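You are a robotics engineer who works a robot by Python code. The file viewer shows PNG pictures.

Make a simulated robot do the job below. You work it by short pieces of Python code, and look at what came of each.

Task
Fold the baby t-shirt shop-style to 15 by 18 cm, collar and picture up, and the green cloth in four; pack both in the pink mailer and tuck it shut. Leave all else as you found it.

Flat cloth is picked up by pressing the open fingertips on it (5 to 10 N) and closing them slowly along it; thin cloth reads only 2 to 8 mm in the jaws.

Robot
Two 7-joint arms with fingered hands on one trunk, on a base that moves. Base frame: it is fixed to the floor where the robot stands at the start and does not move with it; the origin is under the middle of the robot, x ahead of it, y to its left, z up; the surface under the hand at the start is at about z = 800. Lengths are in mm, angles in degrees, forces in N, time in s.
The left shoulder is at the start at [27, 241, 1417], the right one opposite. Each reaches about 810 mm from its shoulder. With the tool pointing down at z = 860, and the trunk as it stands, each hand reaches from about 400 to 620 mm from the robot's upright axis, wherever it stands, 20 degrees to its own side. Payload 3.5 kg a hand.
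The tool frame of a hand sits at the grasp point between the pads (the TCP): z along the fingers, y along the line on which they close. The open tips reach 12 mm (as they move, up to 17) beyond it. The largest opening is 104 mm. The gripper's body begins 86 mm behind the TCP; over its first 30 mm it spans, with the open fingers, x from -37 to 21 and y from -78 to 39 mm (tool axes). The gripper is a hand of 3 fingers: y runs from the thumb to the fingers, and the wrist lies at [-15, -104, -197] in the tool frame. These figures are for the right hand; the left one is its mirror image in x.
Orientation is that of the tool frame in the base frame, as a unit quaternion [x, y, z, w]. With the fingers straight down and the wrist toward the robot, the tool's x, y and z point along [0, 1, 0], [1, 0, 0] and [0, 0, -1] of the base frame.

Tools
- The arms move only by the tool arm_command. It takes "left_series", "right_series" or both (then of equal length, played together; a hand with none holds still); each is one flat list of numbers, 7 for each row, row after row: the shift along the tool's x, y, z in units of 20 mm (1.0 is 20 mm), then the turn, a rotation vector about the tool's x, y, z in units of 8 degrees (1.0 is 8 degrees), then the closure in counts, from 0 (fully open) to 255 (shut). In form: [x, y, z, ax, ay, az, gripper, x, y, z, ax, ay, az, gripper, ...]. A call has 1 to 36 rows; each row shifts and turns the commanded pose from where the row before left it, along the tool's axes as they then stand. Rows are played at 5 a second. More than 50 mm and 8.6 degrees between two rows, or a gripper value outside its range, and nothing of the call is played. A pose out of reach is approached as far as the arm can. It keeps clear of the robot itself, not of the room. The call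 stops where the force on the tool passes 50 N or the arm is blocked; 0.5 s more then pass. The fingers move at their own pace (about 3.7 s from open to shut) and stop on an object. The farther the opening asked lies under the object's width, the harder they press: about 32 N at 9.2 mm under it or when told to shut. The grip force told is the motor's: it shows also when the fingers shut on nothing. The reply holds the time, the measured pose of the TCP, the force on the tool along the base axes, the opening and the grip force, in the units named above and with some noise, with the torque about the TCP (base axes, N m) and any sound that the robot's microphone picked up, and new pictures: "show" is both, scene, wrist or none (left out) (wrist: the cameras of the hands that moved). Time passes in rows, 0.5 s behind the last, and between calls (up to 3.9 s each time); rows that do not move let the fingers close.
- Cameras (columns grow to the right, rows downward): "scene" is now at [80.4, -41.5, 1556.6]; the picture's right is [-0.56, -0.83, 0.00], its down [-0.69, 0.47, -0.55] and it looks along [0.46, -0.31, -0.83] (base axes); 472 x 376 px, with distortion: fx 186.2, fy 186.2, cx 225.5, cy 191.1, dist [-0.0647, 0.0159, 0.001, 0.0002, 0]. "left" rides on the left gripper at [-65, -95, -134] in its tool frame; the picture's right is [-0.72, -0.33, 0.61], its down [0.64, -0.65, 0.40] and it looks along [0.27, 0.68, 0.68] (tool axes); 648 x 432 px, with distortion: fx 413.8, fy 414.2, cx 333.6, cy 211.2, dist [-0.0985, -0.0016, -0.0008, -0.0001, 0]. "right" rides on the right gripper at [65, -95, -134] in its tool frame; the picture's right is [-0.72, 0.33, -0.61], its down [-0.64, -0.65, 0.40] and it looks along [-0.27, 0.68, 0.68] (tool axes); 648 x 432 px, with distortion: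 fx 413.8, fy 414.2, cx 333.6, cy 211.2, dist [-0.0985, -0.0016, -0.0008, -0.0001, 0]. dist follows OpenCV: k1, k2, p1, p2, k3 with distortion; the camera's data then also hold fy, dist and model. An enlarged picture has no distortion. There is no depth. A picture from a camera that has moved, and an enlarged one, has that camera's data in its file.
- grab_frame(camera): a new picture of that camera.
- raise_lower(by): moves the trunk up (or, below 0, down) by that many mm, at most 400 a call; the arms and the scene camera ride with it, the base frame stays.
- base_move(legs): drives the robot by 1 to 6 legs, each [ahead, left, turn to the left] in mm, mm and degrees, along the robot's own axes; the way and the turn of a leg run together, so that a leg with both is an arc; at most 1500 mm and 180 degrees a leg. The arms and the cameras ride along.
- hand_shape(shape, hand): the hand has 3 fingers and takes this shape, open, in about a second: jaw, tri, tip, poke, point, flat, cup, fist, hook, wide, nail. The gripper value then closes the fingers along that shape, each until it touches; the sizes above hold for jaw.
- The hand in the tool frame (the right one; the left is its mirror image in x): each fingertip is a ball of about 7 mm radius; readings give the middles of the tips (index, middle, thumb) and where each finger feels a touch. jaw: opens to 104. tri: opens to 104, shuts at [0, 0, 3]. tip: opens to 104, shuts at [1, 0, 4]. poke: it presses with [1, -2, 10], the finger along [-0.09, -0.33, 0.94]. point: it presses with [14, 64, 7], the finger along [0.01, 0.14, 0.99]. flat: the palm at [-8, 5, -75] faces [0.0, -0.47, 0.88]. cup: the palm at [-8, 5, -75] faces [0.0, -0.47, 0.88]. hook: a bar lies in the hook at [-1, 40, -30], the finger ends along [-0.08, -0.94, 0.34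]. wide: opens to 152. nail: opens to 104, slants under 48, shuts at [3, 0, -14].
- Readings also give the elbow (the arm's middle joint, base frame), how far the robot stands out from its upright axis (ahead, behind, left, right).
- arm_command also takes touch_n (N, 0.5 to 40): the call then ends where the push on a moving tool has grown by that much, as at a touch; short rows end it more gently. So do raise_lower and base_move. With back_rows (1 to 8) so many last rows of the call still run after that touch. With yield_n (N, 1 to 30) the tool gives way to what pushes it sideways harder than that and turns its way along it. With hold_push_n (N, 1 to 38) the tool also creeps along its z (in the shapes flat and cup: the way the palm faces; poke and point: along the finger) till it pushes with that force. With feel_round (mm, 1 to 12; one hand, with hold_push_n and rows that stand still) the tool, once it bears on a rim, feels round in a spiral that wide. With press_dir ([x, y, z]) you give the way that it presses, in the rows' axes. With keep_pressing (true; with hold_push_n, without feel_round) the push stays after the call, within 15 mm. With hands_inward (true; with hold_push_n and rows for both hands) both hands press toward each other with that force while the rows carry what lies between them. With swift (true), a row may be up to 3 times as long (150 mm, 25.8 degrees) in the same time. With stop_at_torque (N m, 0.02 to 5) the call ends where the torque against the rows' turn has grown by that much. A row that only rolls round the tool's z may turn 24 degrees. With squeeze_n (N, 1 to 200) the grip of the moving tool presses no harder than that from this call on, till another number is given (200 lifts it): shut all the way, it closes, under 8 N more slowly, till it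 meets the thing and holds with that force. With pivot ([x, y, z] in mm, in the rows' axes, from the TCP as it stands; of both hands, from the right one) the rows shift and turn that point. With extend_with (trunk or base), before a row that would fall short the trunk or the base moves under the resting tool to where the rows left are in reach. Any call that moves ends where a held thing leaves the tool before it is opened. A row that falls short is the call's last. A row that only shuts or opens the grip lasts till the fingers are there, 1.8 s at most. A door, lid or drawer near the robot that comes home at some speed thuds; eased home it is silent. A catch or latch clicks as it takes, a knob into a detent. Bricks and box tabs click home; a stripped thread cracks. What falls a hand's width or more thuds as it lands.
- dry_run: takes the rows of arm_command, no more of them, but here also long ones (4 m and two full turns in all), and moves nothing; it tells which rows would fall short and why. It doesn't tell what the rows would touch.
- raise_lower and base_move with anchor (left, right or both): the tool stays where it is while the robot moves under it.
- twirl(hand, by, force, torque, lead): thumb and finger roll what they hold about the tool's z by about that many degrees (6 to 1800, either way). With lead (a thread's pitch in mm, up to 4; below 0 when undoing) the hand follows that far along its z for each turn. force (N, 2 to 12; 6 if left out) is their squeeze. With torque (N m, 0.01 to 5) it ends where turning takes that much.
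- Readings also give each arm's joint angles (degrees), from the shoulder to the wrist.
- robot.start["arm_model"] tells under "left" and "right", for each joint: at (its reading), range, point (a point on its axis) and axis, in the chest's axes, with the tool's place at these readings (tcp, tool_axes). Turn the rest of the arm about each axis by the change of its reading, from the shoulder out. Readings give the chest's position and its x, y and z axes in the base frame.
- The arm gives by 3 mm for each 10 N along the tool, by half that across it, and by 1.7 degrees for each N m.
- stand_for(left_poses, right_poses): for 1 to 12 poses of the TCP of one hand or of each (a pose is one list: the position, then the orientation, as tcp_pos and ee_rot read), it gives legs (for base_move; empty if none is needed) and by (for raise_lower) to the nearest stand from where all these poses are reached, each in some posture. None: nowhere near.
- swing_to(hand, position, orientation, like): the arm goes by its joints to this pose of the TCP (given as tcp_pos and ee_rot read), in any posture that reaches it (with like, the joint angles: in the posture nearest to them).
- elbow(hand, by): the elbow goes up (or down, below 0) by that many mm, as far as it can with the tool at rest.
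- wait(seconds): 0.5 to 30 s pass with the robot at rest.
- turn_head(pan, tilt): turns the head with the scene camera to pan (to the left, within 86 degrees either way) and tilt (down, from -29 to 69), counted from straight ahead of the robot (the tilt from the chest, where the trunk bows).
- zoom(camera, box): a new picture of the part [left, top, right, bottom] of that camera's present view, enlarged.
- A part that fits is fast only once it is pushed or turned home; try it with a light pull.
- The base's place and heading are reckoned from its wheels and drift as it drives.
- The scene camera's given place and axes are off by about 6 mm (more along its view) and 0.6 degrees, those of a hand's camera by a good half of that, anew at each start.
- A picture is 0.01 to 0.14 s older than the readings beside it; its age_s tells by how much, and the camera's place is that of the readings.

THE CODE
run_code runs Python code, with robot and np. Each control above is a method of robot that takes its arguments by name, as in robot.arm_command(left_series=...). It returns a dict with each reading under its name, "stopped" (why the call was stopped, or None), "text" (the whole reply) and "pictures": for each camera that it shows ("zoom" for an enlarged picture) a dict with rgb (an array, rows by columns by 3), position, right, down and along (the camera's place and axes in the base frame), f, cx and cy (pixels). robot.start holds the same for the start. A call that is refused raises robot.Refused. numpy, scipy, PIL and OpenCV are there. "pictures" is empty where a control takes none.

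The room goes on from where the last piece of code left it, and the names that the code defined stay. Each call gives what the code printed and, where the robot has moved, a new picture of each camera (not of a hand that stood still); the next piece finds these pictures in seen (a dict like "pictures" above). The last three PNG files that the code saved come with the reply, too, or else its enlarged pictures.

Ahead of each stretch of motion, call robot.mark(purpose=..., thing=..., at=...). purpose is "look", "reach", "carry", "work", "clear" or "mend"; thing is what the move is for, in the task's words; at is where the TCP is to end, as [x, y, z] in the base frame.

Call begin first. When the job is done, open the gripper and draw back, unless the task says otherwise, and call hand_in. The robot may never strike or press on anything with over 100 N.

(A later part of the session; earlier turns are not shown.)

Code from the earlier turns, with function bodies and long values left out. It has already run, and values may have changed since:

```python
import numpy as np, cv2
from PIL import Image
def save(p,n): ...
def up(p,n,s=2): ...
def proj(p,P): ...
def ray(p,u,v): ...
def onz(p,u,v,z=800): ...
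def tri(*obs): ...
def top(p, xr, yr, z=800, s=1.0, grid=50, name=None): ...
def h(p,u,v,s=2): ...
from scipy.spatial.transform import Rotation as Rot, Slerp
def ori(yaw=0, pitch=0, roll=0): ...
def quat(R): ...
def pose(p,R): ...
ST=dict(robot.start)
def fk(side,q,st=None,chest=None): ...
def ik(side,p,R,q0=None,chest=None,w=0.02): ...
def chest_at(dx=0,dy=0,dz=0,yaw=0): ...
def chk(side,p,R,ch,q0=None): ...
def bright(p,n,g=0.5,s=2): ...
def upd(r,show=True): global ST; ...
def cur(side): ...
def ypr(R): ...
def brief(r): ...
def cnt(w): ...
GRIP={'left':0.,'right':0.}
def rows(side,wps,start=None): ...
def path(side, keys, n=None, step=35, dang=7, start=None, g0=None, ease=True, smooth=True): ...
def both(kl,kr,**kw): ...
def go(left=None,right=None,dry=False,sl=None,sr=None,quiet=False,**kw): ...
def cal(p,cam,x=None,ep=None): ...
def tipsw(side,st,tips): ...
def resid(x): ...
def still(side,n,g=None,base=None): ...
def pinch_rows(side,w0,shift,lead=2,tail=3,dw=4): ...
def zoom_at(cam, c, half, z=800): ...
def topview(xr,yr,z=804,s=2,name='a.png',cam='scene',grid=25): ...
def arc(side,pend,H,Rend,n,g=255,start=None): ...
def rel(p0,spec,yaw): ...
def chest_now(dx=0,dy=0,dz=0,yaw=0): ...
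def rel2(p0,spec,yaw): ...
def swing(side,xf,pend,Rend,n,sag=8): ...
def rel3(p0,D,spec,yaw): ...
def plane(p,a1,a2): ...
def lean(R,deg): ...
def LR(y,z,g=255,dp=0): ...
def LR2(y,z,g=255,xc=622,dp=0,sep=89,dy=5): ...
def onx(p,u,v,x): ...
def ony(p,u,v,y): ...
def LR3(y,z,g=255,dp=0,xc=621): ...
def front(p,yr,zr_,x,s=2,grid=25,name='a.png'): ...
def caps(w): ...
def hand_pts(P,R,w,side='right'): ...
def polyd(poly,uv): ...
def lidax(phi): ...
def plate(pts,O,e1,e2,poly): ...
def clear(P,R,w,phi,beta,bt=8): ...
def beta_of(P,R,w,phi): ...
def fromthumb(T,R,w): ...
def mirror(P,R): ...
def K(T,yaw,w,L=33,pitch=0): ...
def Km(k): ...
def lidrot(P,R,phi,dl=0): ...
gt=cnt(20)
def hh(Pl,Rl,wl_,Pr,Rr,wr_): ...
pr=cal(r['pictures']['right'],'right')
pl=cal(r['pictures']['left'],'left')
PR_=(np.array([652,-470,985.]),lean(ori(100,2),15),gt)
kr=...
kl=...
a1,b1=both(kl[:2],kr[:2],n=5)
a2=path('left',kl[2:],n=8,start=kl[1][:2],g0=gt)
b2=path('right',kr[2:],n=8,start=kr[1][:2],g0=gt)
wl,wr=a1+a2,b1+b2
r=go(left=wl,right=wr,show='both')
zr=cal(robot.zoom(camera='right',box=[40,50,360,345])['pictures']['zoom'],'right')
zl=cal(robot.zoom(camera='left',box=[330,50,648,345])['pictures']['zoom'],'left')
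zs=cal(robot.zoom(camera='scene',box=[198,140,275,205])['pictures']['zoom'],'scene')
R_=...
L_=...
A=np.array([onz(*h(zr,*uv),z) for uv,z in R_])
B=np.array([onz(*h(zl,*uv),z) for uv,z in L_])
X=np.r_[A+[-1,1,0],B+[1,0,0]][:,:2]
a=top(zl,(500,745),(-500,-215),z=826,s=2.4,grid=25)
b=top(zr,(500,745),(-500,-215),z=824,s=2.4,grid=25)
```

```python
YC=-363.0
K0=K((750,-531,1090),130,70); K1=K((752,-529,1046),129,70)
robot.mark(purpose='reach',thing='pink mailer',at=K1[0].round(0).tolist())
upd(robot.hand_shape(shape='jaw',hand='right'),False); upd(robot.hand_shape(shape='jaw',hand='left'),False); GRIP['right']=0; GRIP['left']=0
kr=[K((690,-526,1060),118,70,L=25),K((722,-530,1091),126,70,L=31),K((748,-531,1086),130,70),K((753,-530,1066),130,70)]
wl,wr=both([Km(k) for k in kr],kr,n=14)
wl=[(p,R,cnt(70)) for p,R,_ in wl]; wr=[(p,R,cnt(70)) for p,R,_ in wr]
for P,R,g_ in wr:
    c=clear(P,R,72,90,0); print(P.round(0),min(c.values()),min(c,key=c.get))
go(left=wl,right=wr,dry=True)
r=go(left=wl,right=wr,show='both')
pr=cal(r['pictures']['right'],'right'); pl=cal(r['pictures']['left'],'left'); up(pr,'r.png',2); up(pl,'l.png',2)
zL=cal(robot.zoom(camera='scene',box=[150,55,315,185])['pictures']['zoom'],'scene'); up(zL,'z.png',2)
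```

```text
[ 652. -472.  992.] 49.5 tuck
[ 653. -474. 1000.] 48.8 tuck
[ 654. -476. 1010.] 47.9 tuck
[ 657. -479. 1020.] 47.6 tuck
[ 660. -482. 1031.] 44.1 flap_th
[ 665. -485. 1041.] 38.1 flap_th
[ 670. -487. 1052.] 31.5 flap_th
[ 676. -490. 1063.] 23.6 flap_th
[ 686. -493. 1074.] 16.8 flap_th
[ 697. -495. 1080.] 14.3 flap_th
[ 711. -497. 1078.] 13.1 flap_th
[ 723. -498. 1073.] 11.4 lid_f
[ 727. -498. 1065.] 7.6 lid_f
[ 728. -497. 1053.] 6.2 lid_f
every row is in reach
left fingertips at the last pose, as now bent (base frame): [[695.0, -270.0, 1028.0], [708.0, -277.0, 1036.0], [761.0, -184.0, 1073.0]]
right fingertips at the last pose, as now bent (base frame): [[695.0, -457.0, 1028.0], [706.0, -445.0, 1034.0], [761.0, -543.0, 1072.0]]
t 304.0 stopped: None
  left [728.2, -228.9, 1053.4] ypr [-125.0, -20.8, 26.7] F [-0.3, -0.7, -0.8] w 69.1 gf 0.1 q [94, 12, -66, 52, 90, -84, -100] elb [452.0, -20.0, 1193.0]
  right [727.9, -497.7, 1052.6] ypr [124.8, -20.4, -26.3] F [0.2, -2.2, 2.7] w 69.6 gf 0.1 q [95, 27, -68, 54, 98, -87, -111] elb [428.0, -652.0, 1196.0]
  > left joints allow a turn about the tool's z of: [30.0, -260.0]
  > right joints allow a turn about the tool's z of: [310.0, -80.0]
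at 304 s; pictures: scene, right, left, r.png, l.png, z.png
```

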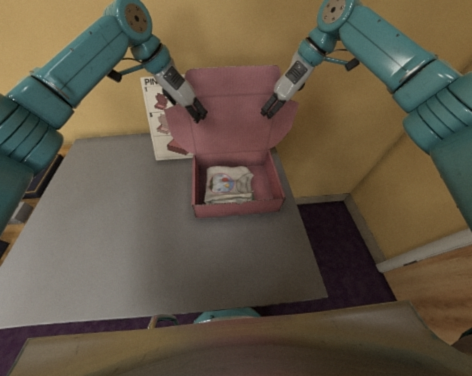

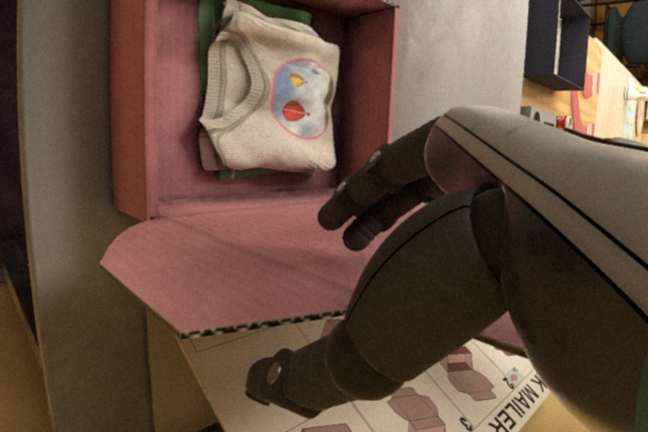

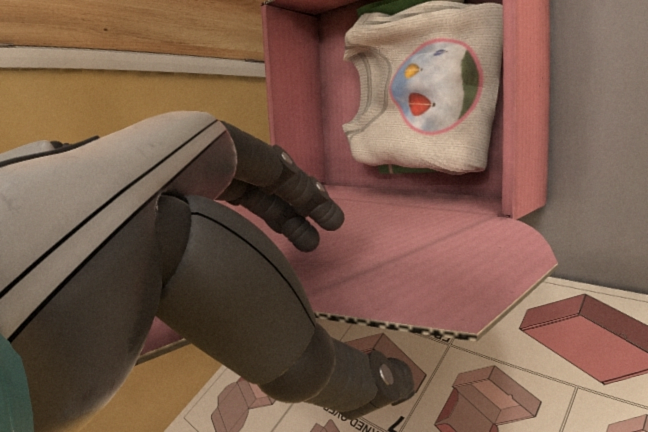

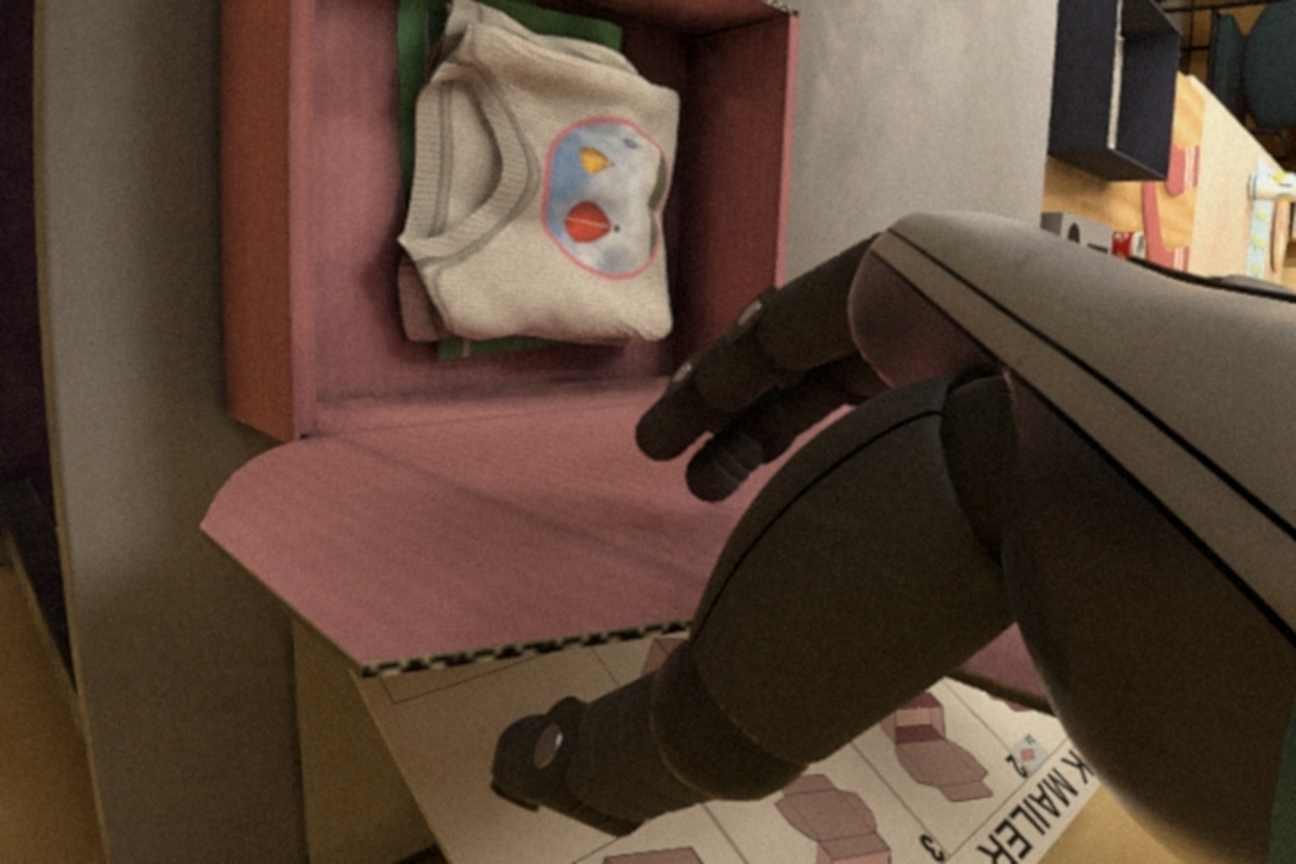

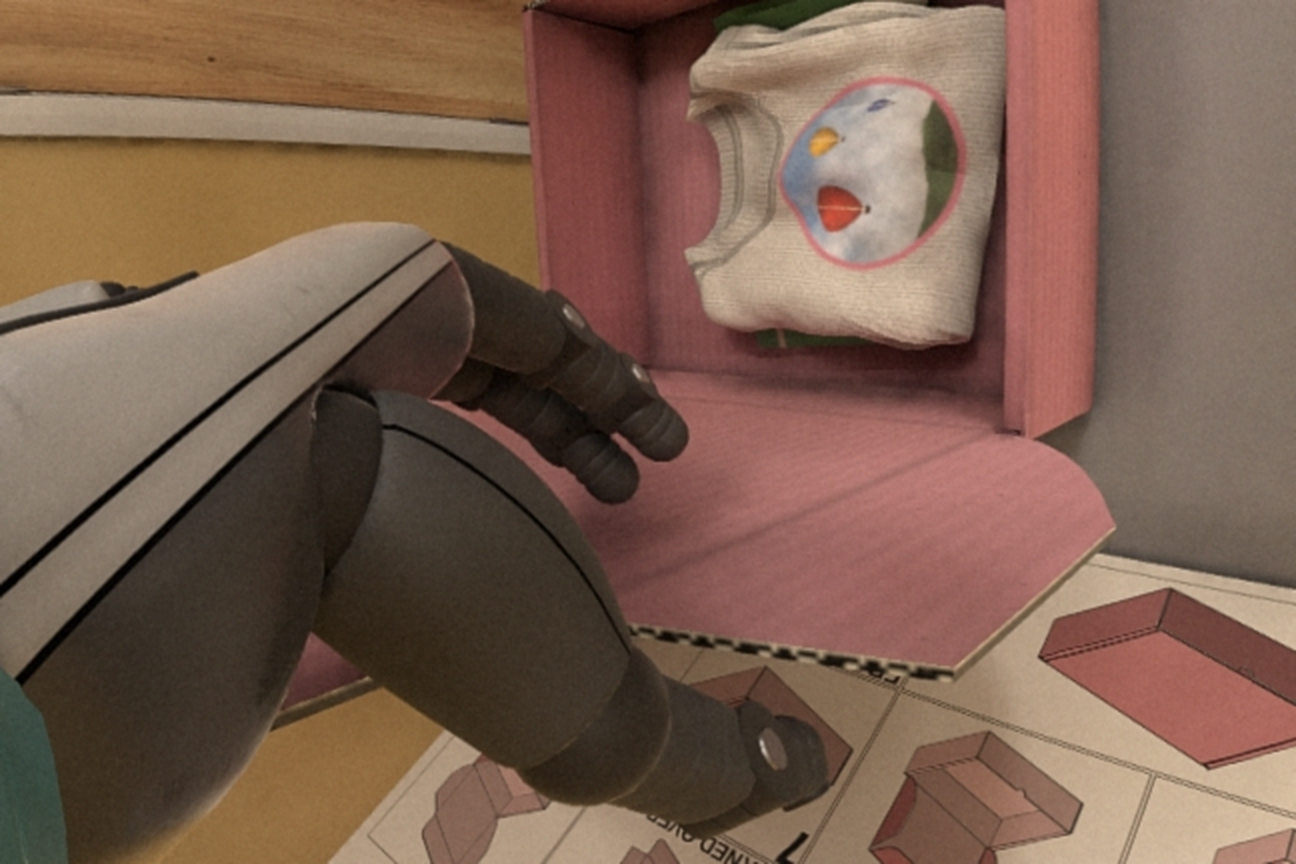

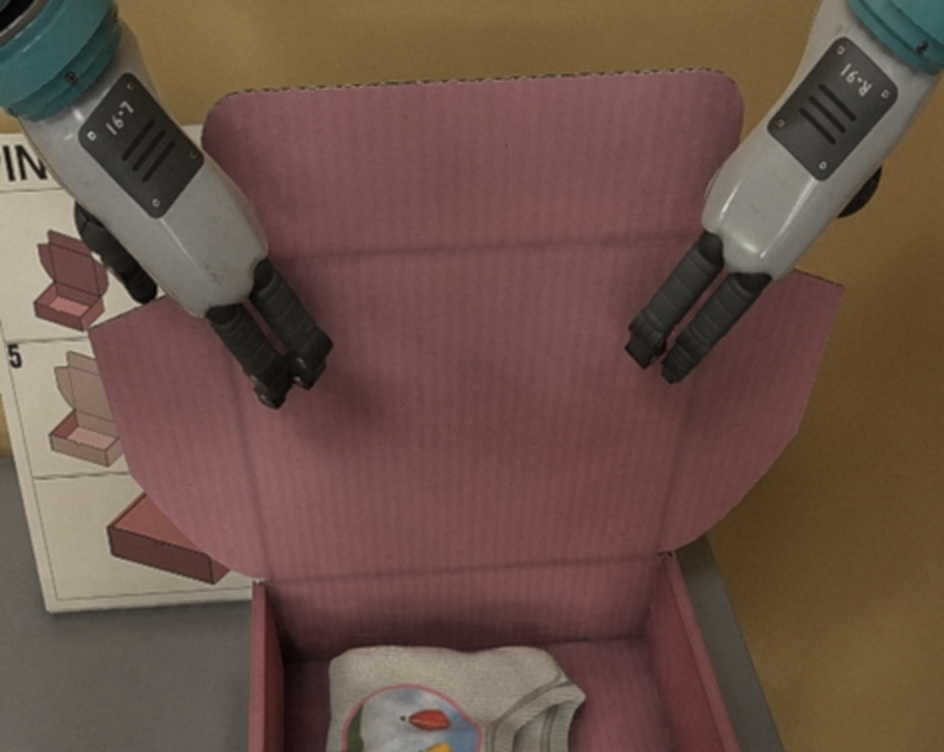

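```python
kr=[K((747,-528,1047),125,70),K((736,-527,1040),115,70),K((722,-525,1038),102,68),K((707,-519,1038),90,60)]
robot.mark(purpose='work',thing='pink mailer',at=kr[-1][0].round(0).tolist())
wl,wr=both([Km(k) for k in kr],kr,n=12)
for P,R,g_ in wr:
    w=104*(1-g_/255); b=beta_of(P,R,w,90); print(P.round(0),b,clear(P,R,w,90,max(b or 0,0)))
go(left=wl,right=wr,dry=True)
r=go(left=wl,right=wr,show='both'); print(ST.get('left_touch'),ST.get('right_touch'))
pr=cal(r['pictures']['right'],'right'); pl=cal(r['pictures']['left'],'left'); up(pr,'r.png',2); up(pl,'l.png',2)
zL=cal(robot.zoom(camera='scene',box=[150,55,315,185])['pictures']['zoom'],'scene'); up(zL,'z.png',2)
```

```text
[ 726. -495. 1042.] -2.0 {'lid_f': 6.2, 'lid_o': 27.0, 'tuck': 14.8, 'flap_th': 1.6, 'flap_f': 27.5, 'flap_b': 53.2}
[ 725. -493. 1036.] 10.0 {'lid_f': 6.3, 'lid_o': 25.7, 'tuck': 17.3, 'flap_th': 0.3, 'flap_f': 30.7, 'flap_b': 50.3}
[ 723. -491. 1034.] 24.0 {'lid_f': 6.2, 'lid_o': 26.2, 'tuck': 19.7, 'flap_th': 0.5, 'flap_f': 33.5, 'flap_b': 50.5}
[ 721. -489. 1033.] 32.0 {'lid_f': 6.0, 'lid_o': 27.5, 'tuck': 22.4, 'flap_th': 0.2, 'flap_f': 36.2, 'flap_b': 51.2}
[ 719. -488. 1032.] 40.0 {'lid_f': 5.6, 'lid_o': 28.2, 'tuck': 24.7, 'flap_th': 1.0, 'flap_f': 38.6, 'flap_b': 52.2}
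[ 717. -486. 1033.] 44.0 {'lid_f': 4.8, 'lid_o': 27.3, 'tuck': 26.8, 'flap_th': 0.4, 'flap_f': 40.1, 'flap_b': 53.5}
[ 715. -485. 1034.] 48.0 {'lid_f': 3.9, 'lid_o': 26.8, 'tuck': 28.8, 'flap_th': 0.3, 'flap_f': 40.9, 'flap_b': 54.9}
[ 713. -484. 1036.] 52.0 {'lid_f': 3.4, 'lid_o': 26.8, 'tuck': 27.2, 'flap_th': 0.5, 'flap_f': 41.5, 'flap_b': 56.3}
[ 711. -483. 1037.] 56.0 {'lid_f': 3.1, 'lid_o': 26.4, 'tuck': 25.6, 'flap_th': 0.7, 'flap_f': 41.0, 'flap_b': 57.5}
[ 709. -482. 1038.] 58.0 {'lid_f': 3.1, 'lid_o': 26.5, 'tuck': 24.4, 'flap_th': 0.1, 'flap_f': 40.4, 'flap_b': 59.1}
[ 707. -481. 1039.] 60.0 {'lid_f': 3.4, 'lid_o': 27.0, 'tuck': 23.1, 'flap_th': -0.0, 'flap_f': 39.8, 'flap_b': 60.5}
[ 706. -481. 1040.] 62.0 {'lid_f': 3.7, 'lid_o': 27.7, 'tuck': 22.3, 'flap_th': 0.3, 'flap_f': 39.2, 'flap_b': 61.6}
every row is in reach
left fingertips at the last pose, as now bent (base frame): [[702.0, -287.0, 1034.0], [717.0, -287.0, 1043.0], [707.0, -202.0, 1038.0]]
right fingertips at the last pose, as now bent (base frame): [[703.0, -439.0, 1034.0], [717.0, -439.0, 1043.0], [708.0, -523.0, 1038.0]]
t 306.9 stopped: None
  left [705.0, -245.1, 1040.8] ypr [-90.3, 0.2, 32.6] F [0.3, 1.7, -1.2] w 61.5 gf 0.0 q [83, 27, -64, 84, 77, -60, -49] elb [427.0, 56.0, 1139.0]
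  right [705.5, -481.1, 1041.0] ypr [90.9, -0.1, -32.6] F [-0.2, -4.0, 2.0] w 56.9 gf 4.4 q [83, 43, -64, 84, 93, -60, -68] elb [380.0, -726.0, 1150.0]
  > left_touch: [-, [16.6, 36.3, 10.5], [-5.3, -40.8, -28.8]]
  > right_touch: [-, [-12.7, 38.7, 11.5], [3.7, -36.0, -30.7]]
  > left joints allow a turn about the tool's z of: [130.0, -180.0]
  > right joints allow a turn about the tool's z of: [210.0, -130.0]
[None, [16.6, 36.3, 10.5], [-5.3, -40.8, -28.8]] [None, [-12.7, 38.7, 11.5], [3.7, -36.0, -30.7]]
at 307 s; pictures: scene, right, left, r.png, l.png, z.png
```

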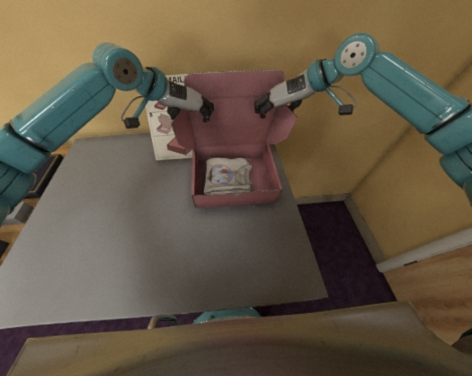

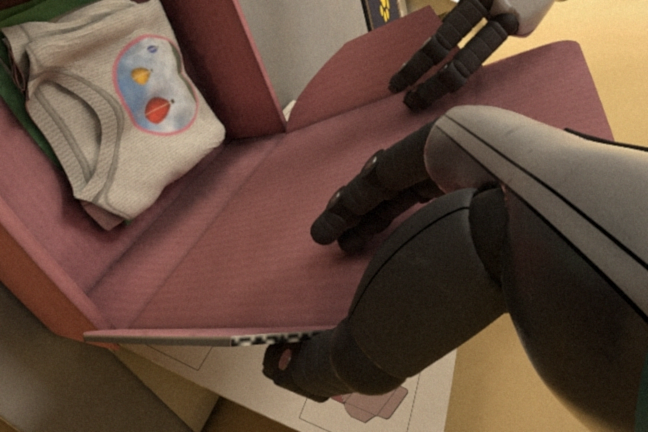

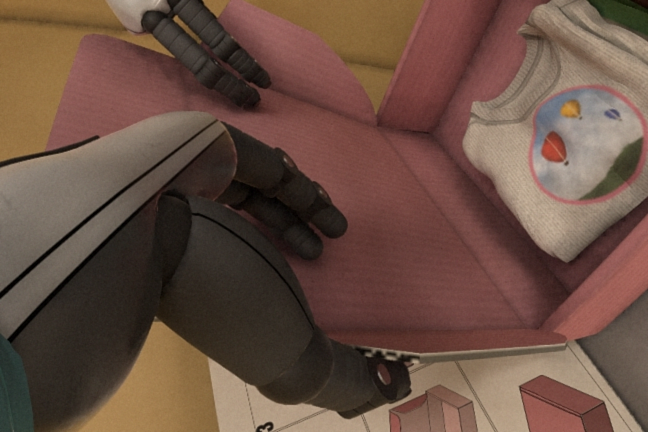

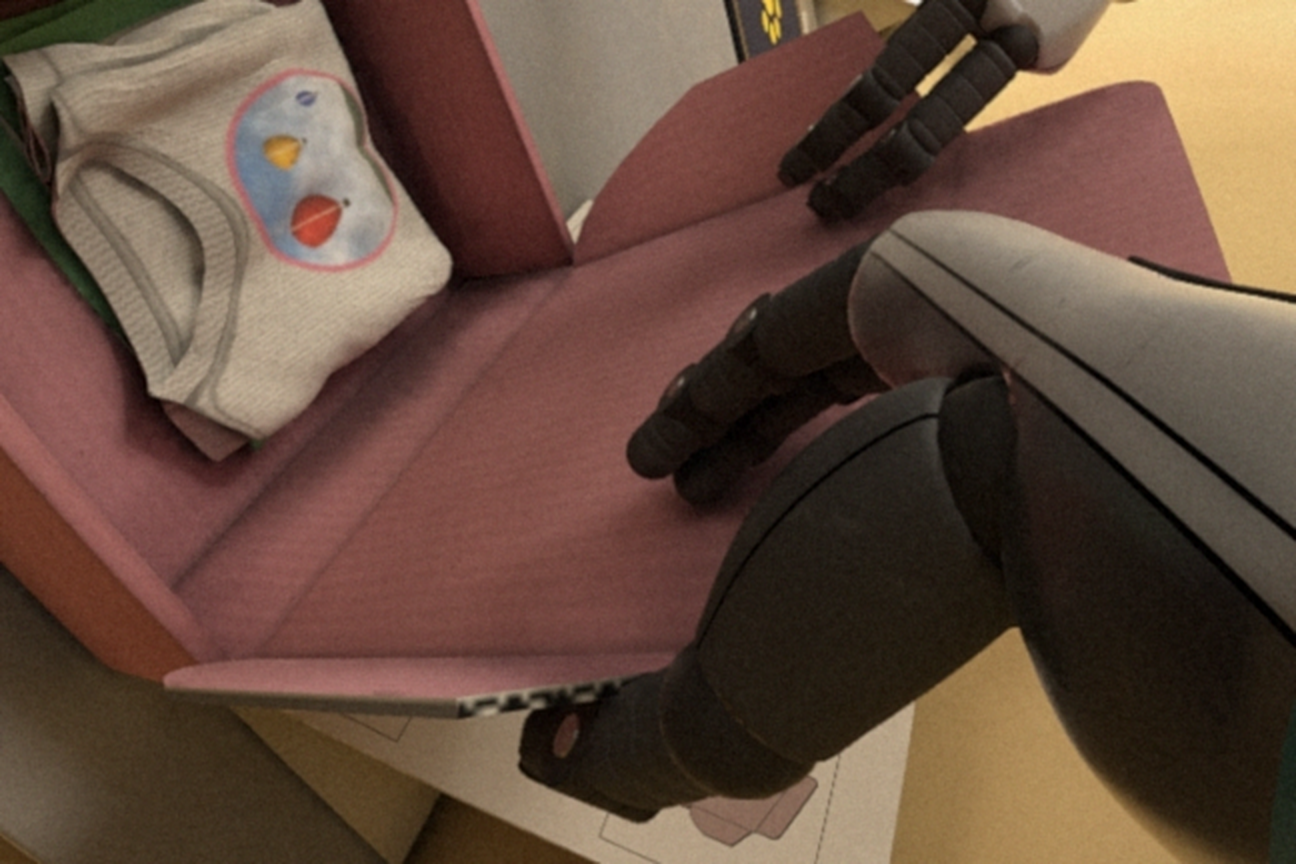

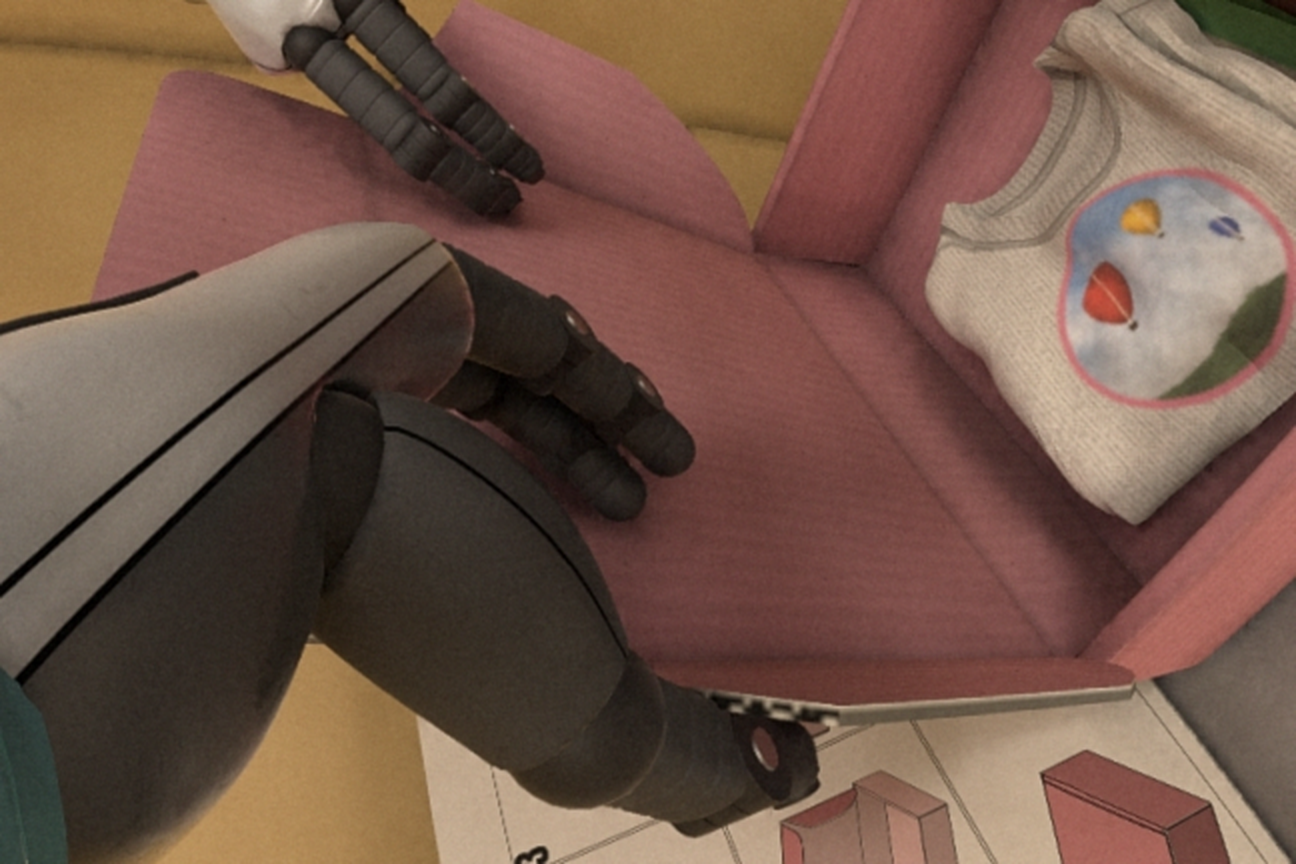

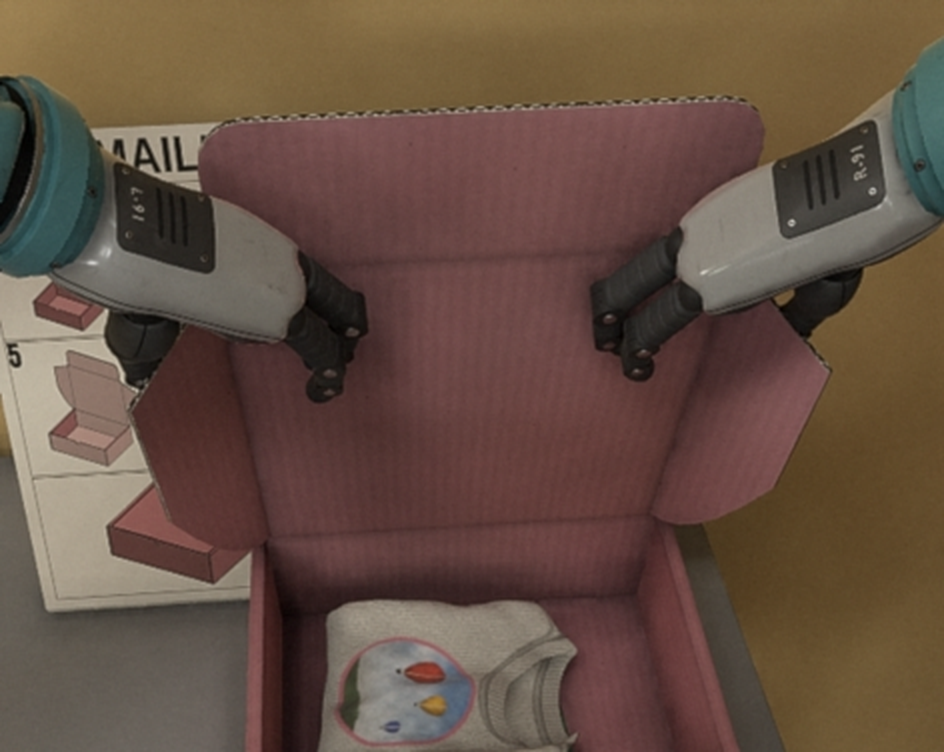

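```python
A={}
A['R tip top']=tri(h(pr,460,708),h(zL,830,368),h(pl,468,0))
A['R tip low']=tri(h(pr,167,684),h(zL,775,487),h(pl,632,72))
A['L tip top']=tri(h(pl,840,715),h(zL,129,412),h(pr,864,12))
A['L tip low']=tri(h(pl,1133,688),h(zL,168,523),h(pr,697,84))
A['L hinge']=tri(h(pr,574,264),h(zL,268,540))
A['R hinge']=tri(h(pl,753,252),h(zL,652,515))
A['tuck L']=tri(h(pr,1150,82),h(zL,222,124)); A['tuck R']=tri(h(pl,175,72),h(zL,745,100))
for k,v in A.items(): print(k,v)
pb=topview((500,830),(-540,-190),z=881,s=2.6,name='a.png')
print('sheet foot',[onz(*h(zL,u,v),800).round(0) for u,v in ((48,612),(248,603))], 'sheet top',tri(h(zL,100,127),h(zL,100,127)) if 0 else '')
print('sheet R corner (right cam)',onz(*h(pr,232,708),800).round(0))
```

```text
R tip top (array([ 667.6, -535.8, 1049.8]), array([1.4, 1. , 1.6]))
R tip low (array([ 685.2, -535.6,  965.6]), array([1.2, 1.3, 0.8]))
L tip top (array([ 671.9, -190.7, 1049.2]), array([1. , 1.8, 2.7]))
L tip low (array([ 690. , -190.5,  965.1]), array([1.8, 1.1, 2.4]))
L hinge (array([ 759.9, -234.5,  889. ]), array([1.2, 1.2]))
R hinge (array([ 752. , -490.3,  892.9]), array([0.1, 0.1]))
tuck L (array([ 698.9, -253.9, 1159.6]), array([0.2, 0.2]))
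tuck R (array([ 692.5, -471.8, 1160.4]), array([0.6, 0.6]))
sheet foot [array([799., -58., 800.]), array([ 793., -207.,  800.])] sheet top 
sheet R corner (right cam) [ 829. -479.  800.]
at 307 s; pictures: a.png
```

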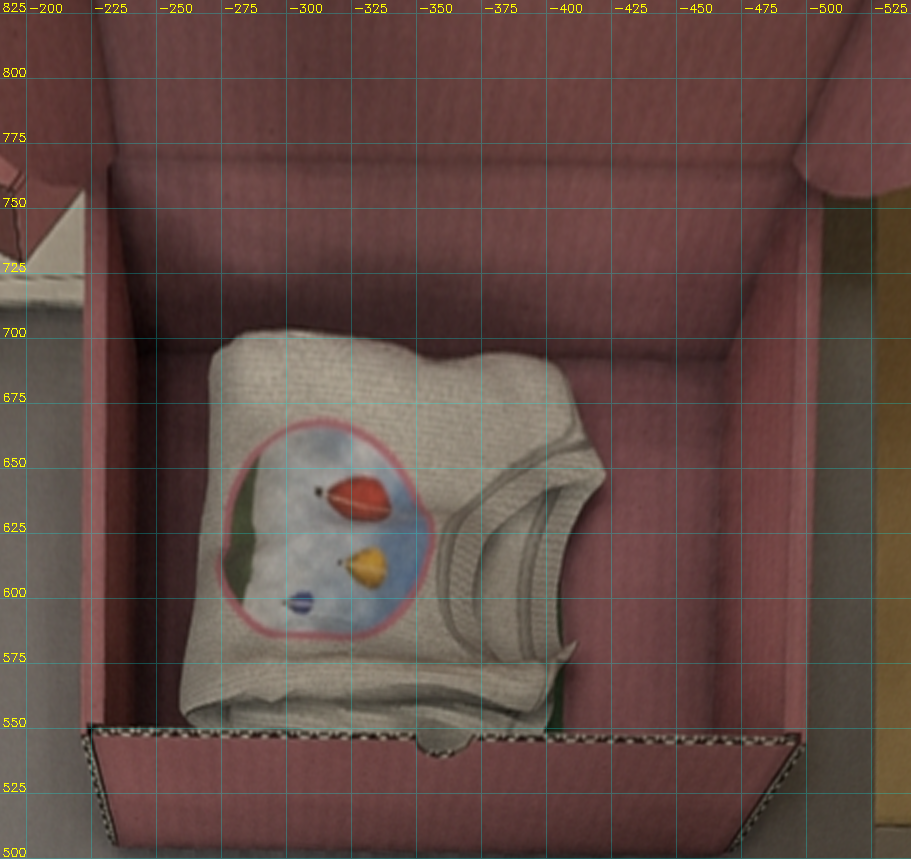

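```python
H0=np.array([729.5,0,879.])
def toW(P,R,phi,H):
    Q=Rot.from_euler('y',-(90-phi),degrees=True).as_matrix(); return np.array([H[0],0,H[1]])+Q@(np.array(P)-H0),Q@R
def toL(P,R,phi,H):
    Q=Rot.from_euler('y',-(90-phi),degrees=True).as_matrix(); return H0+Q.T@(np.array(P)-np.array([H[0],0,H[1]])),Q.T@R
P,R=cur('right'); Pq,Rq_=toL(P,R,78.2,(755,891)); w=57
print('in lid frame',Pq.round(0),'thumb',(Pq+Rq_@np.array([0,-(w+14)/2-1,2.7])).round(0),beta_of(Pq,Rq_,w,90),clear(Pq,Rq_,w,90,50))
T_=ST['right_touch'][2]; print('thumb touch',toL(P+R@np.array(T_),R,78.2,(755,891))[0].round(1),'finger touch',toL(P+R@np.array(ST['right_touch'][1]),R,78.2,(755,891))[0].round(1))
P,R=cur('left'); print('L thumb touch',toL(P+R@np.array(ST['left_touch'][2]),R,78.2,(759,890))[0].round(1),'finger touch',toL(P+R@np.array(ST['left_touch'][1]),R,78.2,(759,890))[0].round(1))
for T,yaw,w,L in [((703,-513,1034),88,54,23),((695,-503,1034),88,50,25),((693,-491,1034),90,46,27),((696,-479,1034),92,46,28),((702,-469,1034),94,46,28)]:
    k=K(T,yaw,w,L=L); b=beta_of(k[0],k[1],w,90); print(T,b,clear(k[0],k[1],w,90,b),toW(k[0],k[1],78,(757,880))[0].round(0))
```

```text
in lid frame [ 712. -481. 1036.] thumb [ 713. -518. 1033.] 58.0 {'lid_f': -2.2, 'lid_o': 23.0, 'tuck': 8.1, 'flap_th': -4.8, 'flap_f': 36.6, 'flap_b': 49.0}
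thumb touch [ 697.9 -517.3 1063.3] finger touch [ 727.1 -442.1 1029.7]
L thumb touch [ 692.5 -204.1 1062.5] finger touch [ 726.6 -281.5 1033.9]
(703, -513, 1034) 68.0 {'lid_f': 4.8, 'lid_o': 26.1, 'tuck': 18.6, 'flap_th': 1.1, 'flap_f': 39.1, 'flap_b': 55.5} [ 698. -478. 1029.]
(695, -503, 1034) 86.0 {'lid_f': 13.1, 'lid_o': 27.9, 'tuck': 27.5, 'flap_th': 1.1, 'flap_f': 44.5, 'flap_b': 58.5} [ 690. -470. 1027.]
(693, -491, 1034) 104.0 {'lid_f': 17.2, 'lid_o': 27.5, 'tuck': 33.0, 'flap_th': 0.3, 'flap_f': 38.0, 'flap_b': 55.3} [ 687. -460. 1026.]
(696, -479, 1034) 124.0 {'lid_f': 16.2, 'lid_o': 24.5, 'tuck': 33.3, 'flap_th': 0.2, 'flap_f': 28.1, 'flap_b': 53.2} [ 689. -448. 1026.]
(702, -469, 1034) 144.0 {'lid_f': 12.1, 'lid_o': 18.5, 'tuck': 28.7, 'flap_th': 0.6, 'flap_f': 16.8, 'flap_b': 56.5} [ 694. -438. 1027.]
at 307 s; pictures: none, as the robot has not moved
```

```python
def KW(T,yaw,w,L,phi,H):
    k=K(T,yaw,w,L=L); P,R=toW(k[0],k[1],phi,H); return (P,R,k[2])
kr=[KW((703,-513,1034),88,54,23,78,(756,884)),KW((695,-503,1034),88,50,25,78,(756,880)),KW((693,-491,1034),90,46,27,78,(756,879)),KW((696,-480,1034),92,46,28,78,(756,879))]
robot.mark(purpose='work',thing='pink mailer',at=kr[-1][0].round(0).tolist())
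def Km2(k,dx=3): 
    a=Km(k); return (a[0]+[dx,0,0],a[1],a[2])
wl,wr=both([Km2(k) for k in kr],kr,n=11)
go(left=wl,right=wr,dry=True)
r=go(left=wl,right=wr,show='both')
pr=cal(r['pictures']['right'],'right'); pl=cal(r['pictures']['left'],'left'); up(pr,'r.png',2); up(pl,'l.png',2)
zL=cal(robot.zoom(camera='scene',box=[160,60,315,215])['pictures']['zoom'],'scene'); up(zL,'z.png',2)
```

```text
every row is in reach
left fingertips at the last pose, as now bent (base frame): [[689.0, -314.0, 1017.0], [702.0, -315.0, 1028.0], [695.0, -236.0, 1024.0]]
right fingertips at the last pose, as now bent (base frame): [[688.0, -417.0, 1018.0], [698.0, -410.0, 1027.0], [693.0, -482.0, 1024.0]]
t 309.8 stopped: None
  left [691.5, -276.7, 1024.8] ypr [-91.1, -1.3, 40.3] F [-0.3, 1.9, -1.9] w 48.3 gf 0.0 q [81, 27, -69, 93, 64, -54, -41] elb [424.0, 53.0, 1127.0]
  right [689.9, -450.0, 1026.6] ypr [90.9, -1.3, -40.6] F [0.5, -5.2, 4.3] w 46.2 gf 0.1 q [79, 45, -66, 97, 80, -50, -58] elb [369.0, -735.0, 1136.0]
  > left_touch: [-, -, [2.1, -27.6, 5.1]]
  > right_touch: [-, -, [2.3, -24.8, 2.2]]
  > left joints allow a turn about the tool's z of: [160.0, -140.0]
  > right joints allow a turn about the tool's z of: [210.0, -180.0]
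at 311 s; pictures: scene, right, left, r.png, l.png, z.png
```

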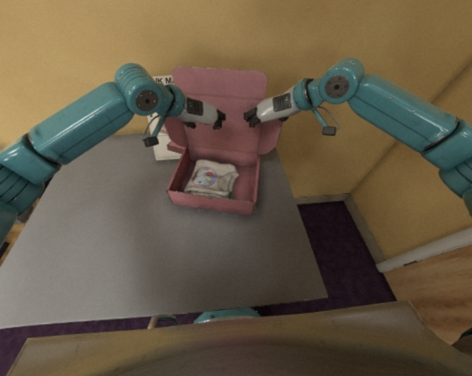

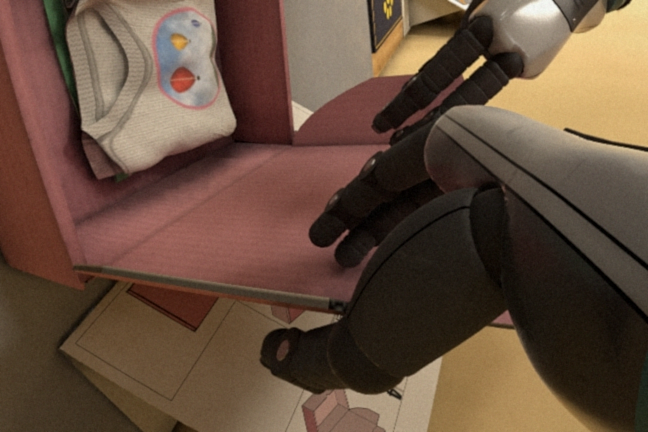

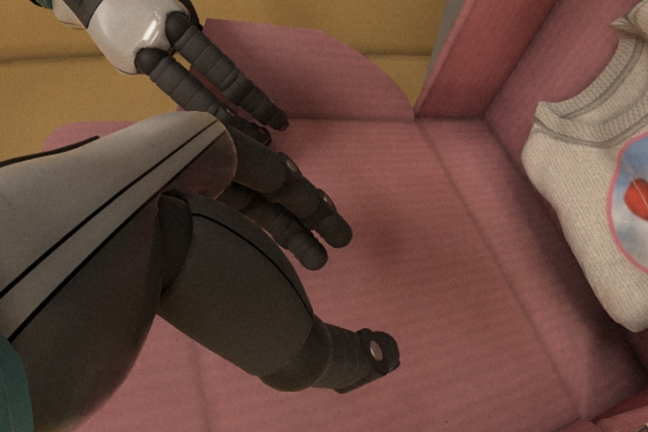

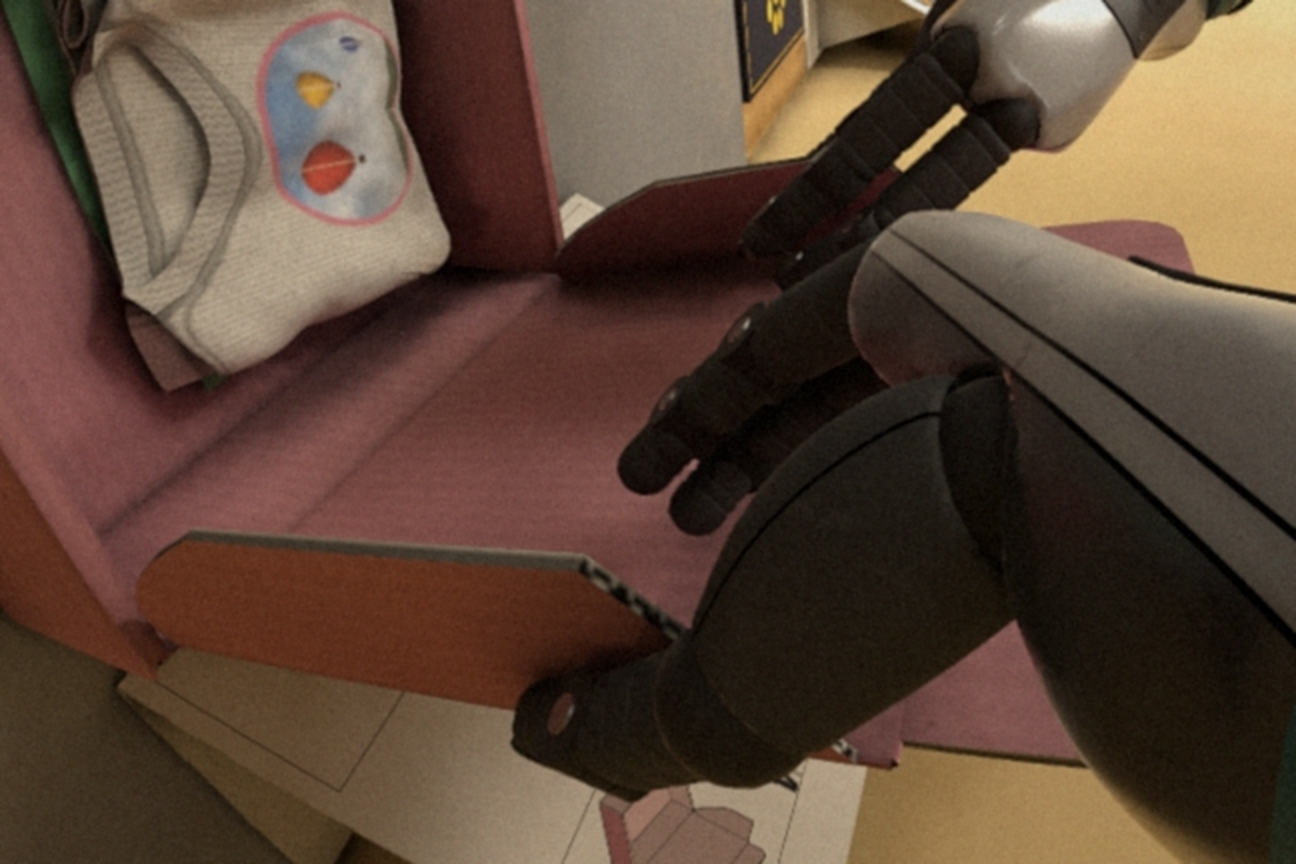

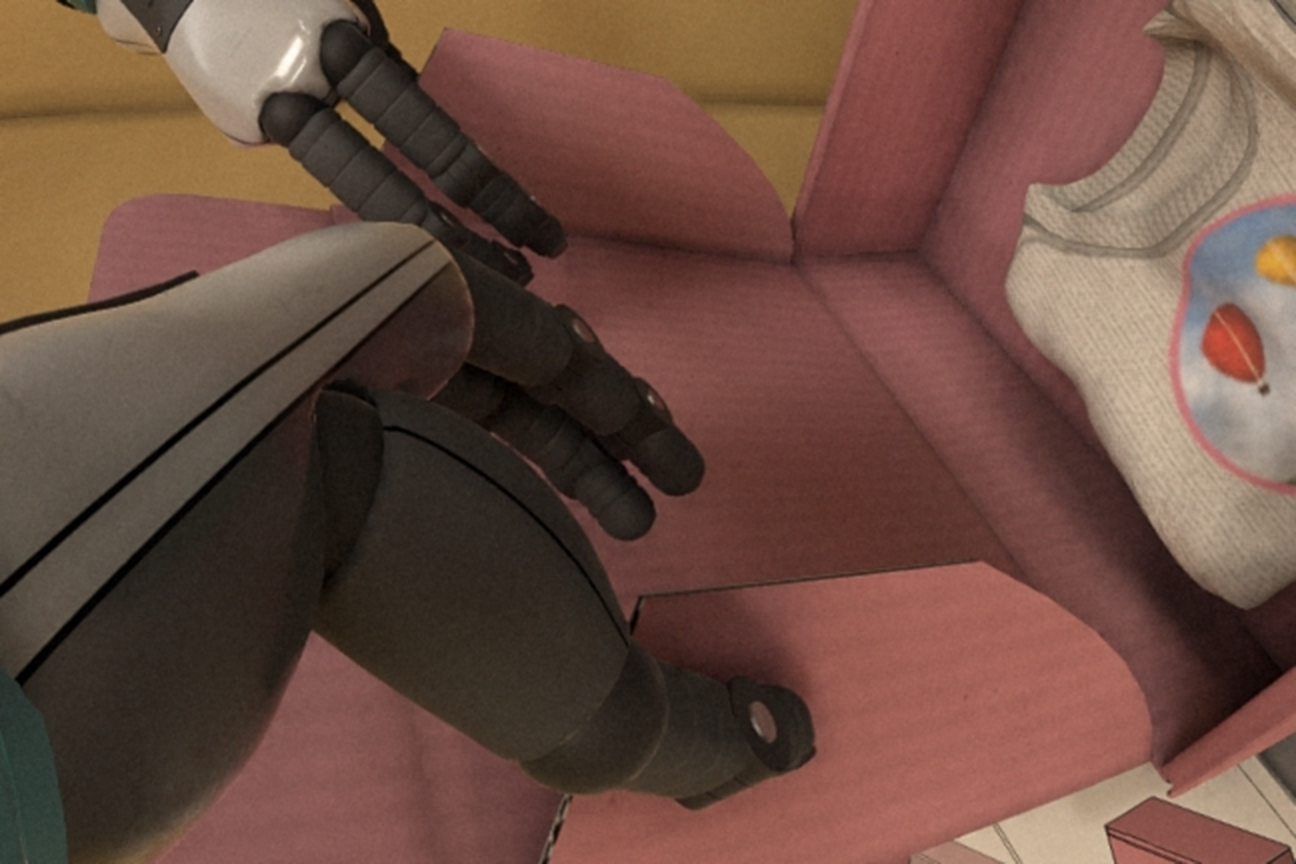

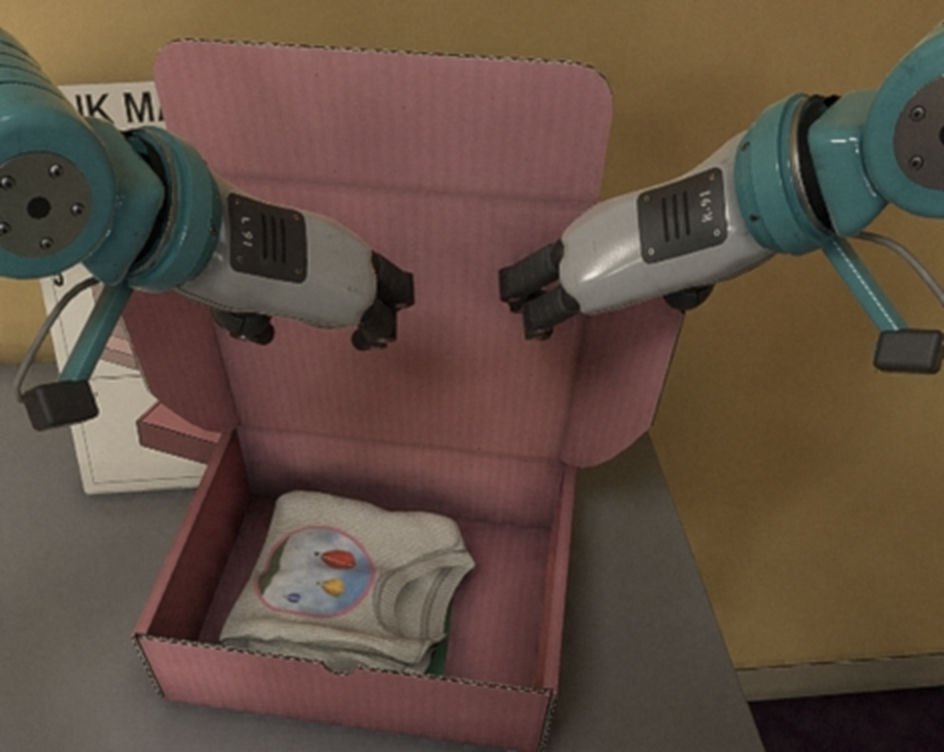

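```python
pr=cal(robot.grab_frame(camera='right')['pictures']['right'],'right'); pl=cal(robot.grab_frame(camera='left')['pictures']['left'],'left'); up(pr,'r.png',2); up(pl,'l.png',2)
zL=cal(robot.zoom(camera='scene',box=[135,55,300,220])['pictures']['zoom'],'scene'); up(zL,'z.png',2)
print({k:ST.get(k) for k in ('left_wrist_force','right_wrist_force','text')})
```

```text
{'left_wrist_force': [-0.3, 1.9, -1.9], 'right_wrist_force': [0.5, -5.2, 4.3], 'text': 'time_s: 0.0\nleft_tcp_pos: [280.4, -40.5, 936.0]\nleft_ee_rot: [0.707, 0.708, -0.001, -0.001]\nleft_wrist_force: [0.0, 0.0, 0.0]\nleft_torque: [0.0, 0.0, 0.0]\nleft_gripper_width: 103.6\nleft_finger_force: 0.1\nleft_shape: jaw\nleft_fingertips: [[-5.9, 57.7, 2.5], [11.2, 59.9, 3.7], [0.1, -59.0, 2.0]]\nleft_joint angles: [7.5, 3.7, -67.7, 100.1, -26.8, -84.9, 67.6]\nleft_elbow: [71.0, 233.0, 1118.0]\nright_tcp_pos: [384.1, -448.0, 938.7]\nright_ee_rot: [0.707, 0.707, -0.001, 0.0]\nright_wrist_force: [0.0, 0.0, 0.0]\nright_torque: [0.0, 0.0, 0.0]\nright_gripper_width: 103.6\nright_finger_force: 0.2\nright_shape: jaw\nright_fingertips: [[5.8, 57.7, 2.4], [-10.6, 58.7, 3.1], [0.1, -59.0, 2.2]]\nright_joint angles: [-10.1, 33.7, 11.0, 93.8, 40.1, -51.5, -8.9]\nright_elbow: [6.0, -413.0, 1169.0]\ntrunk travel left (down, up): [-512.0, 242.0]\nrobot x, y, heading: [0.1, 1.3, 0.0]\nstands out: [460.0, 240.0, 300.0, 500.0]\nchest position: [7.1, 0.0, 1417.8]\nchest axes: [[0.9998, 0.0, -0.0197], [0.0, 1.0, 0.0], [0.0197, 0.0, 0.9998]]\nhead pan, tilt: [-34.2, 56.3]'}
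at 311 s; pictures: r.png, l.png, z.png
```

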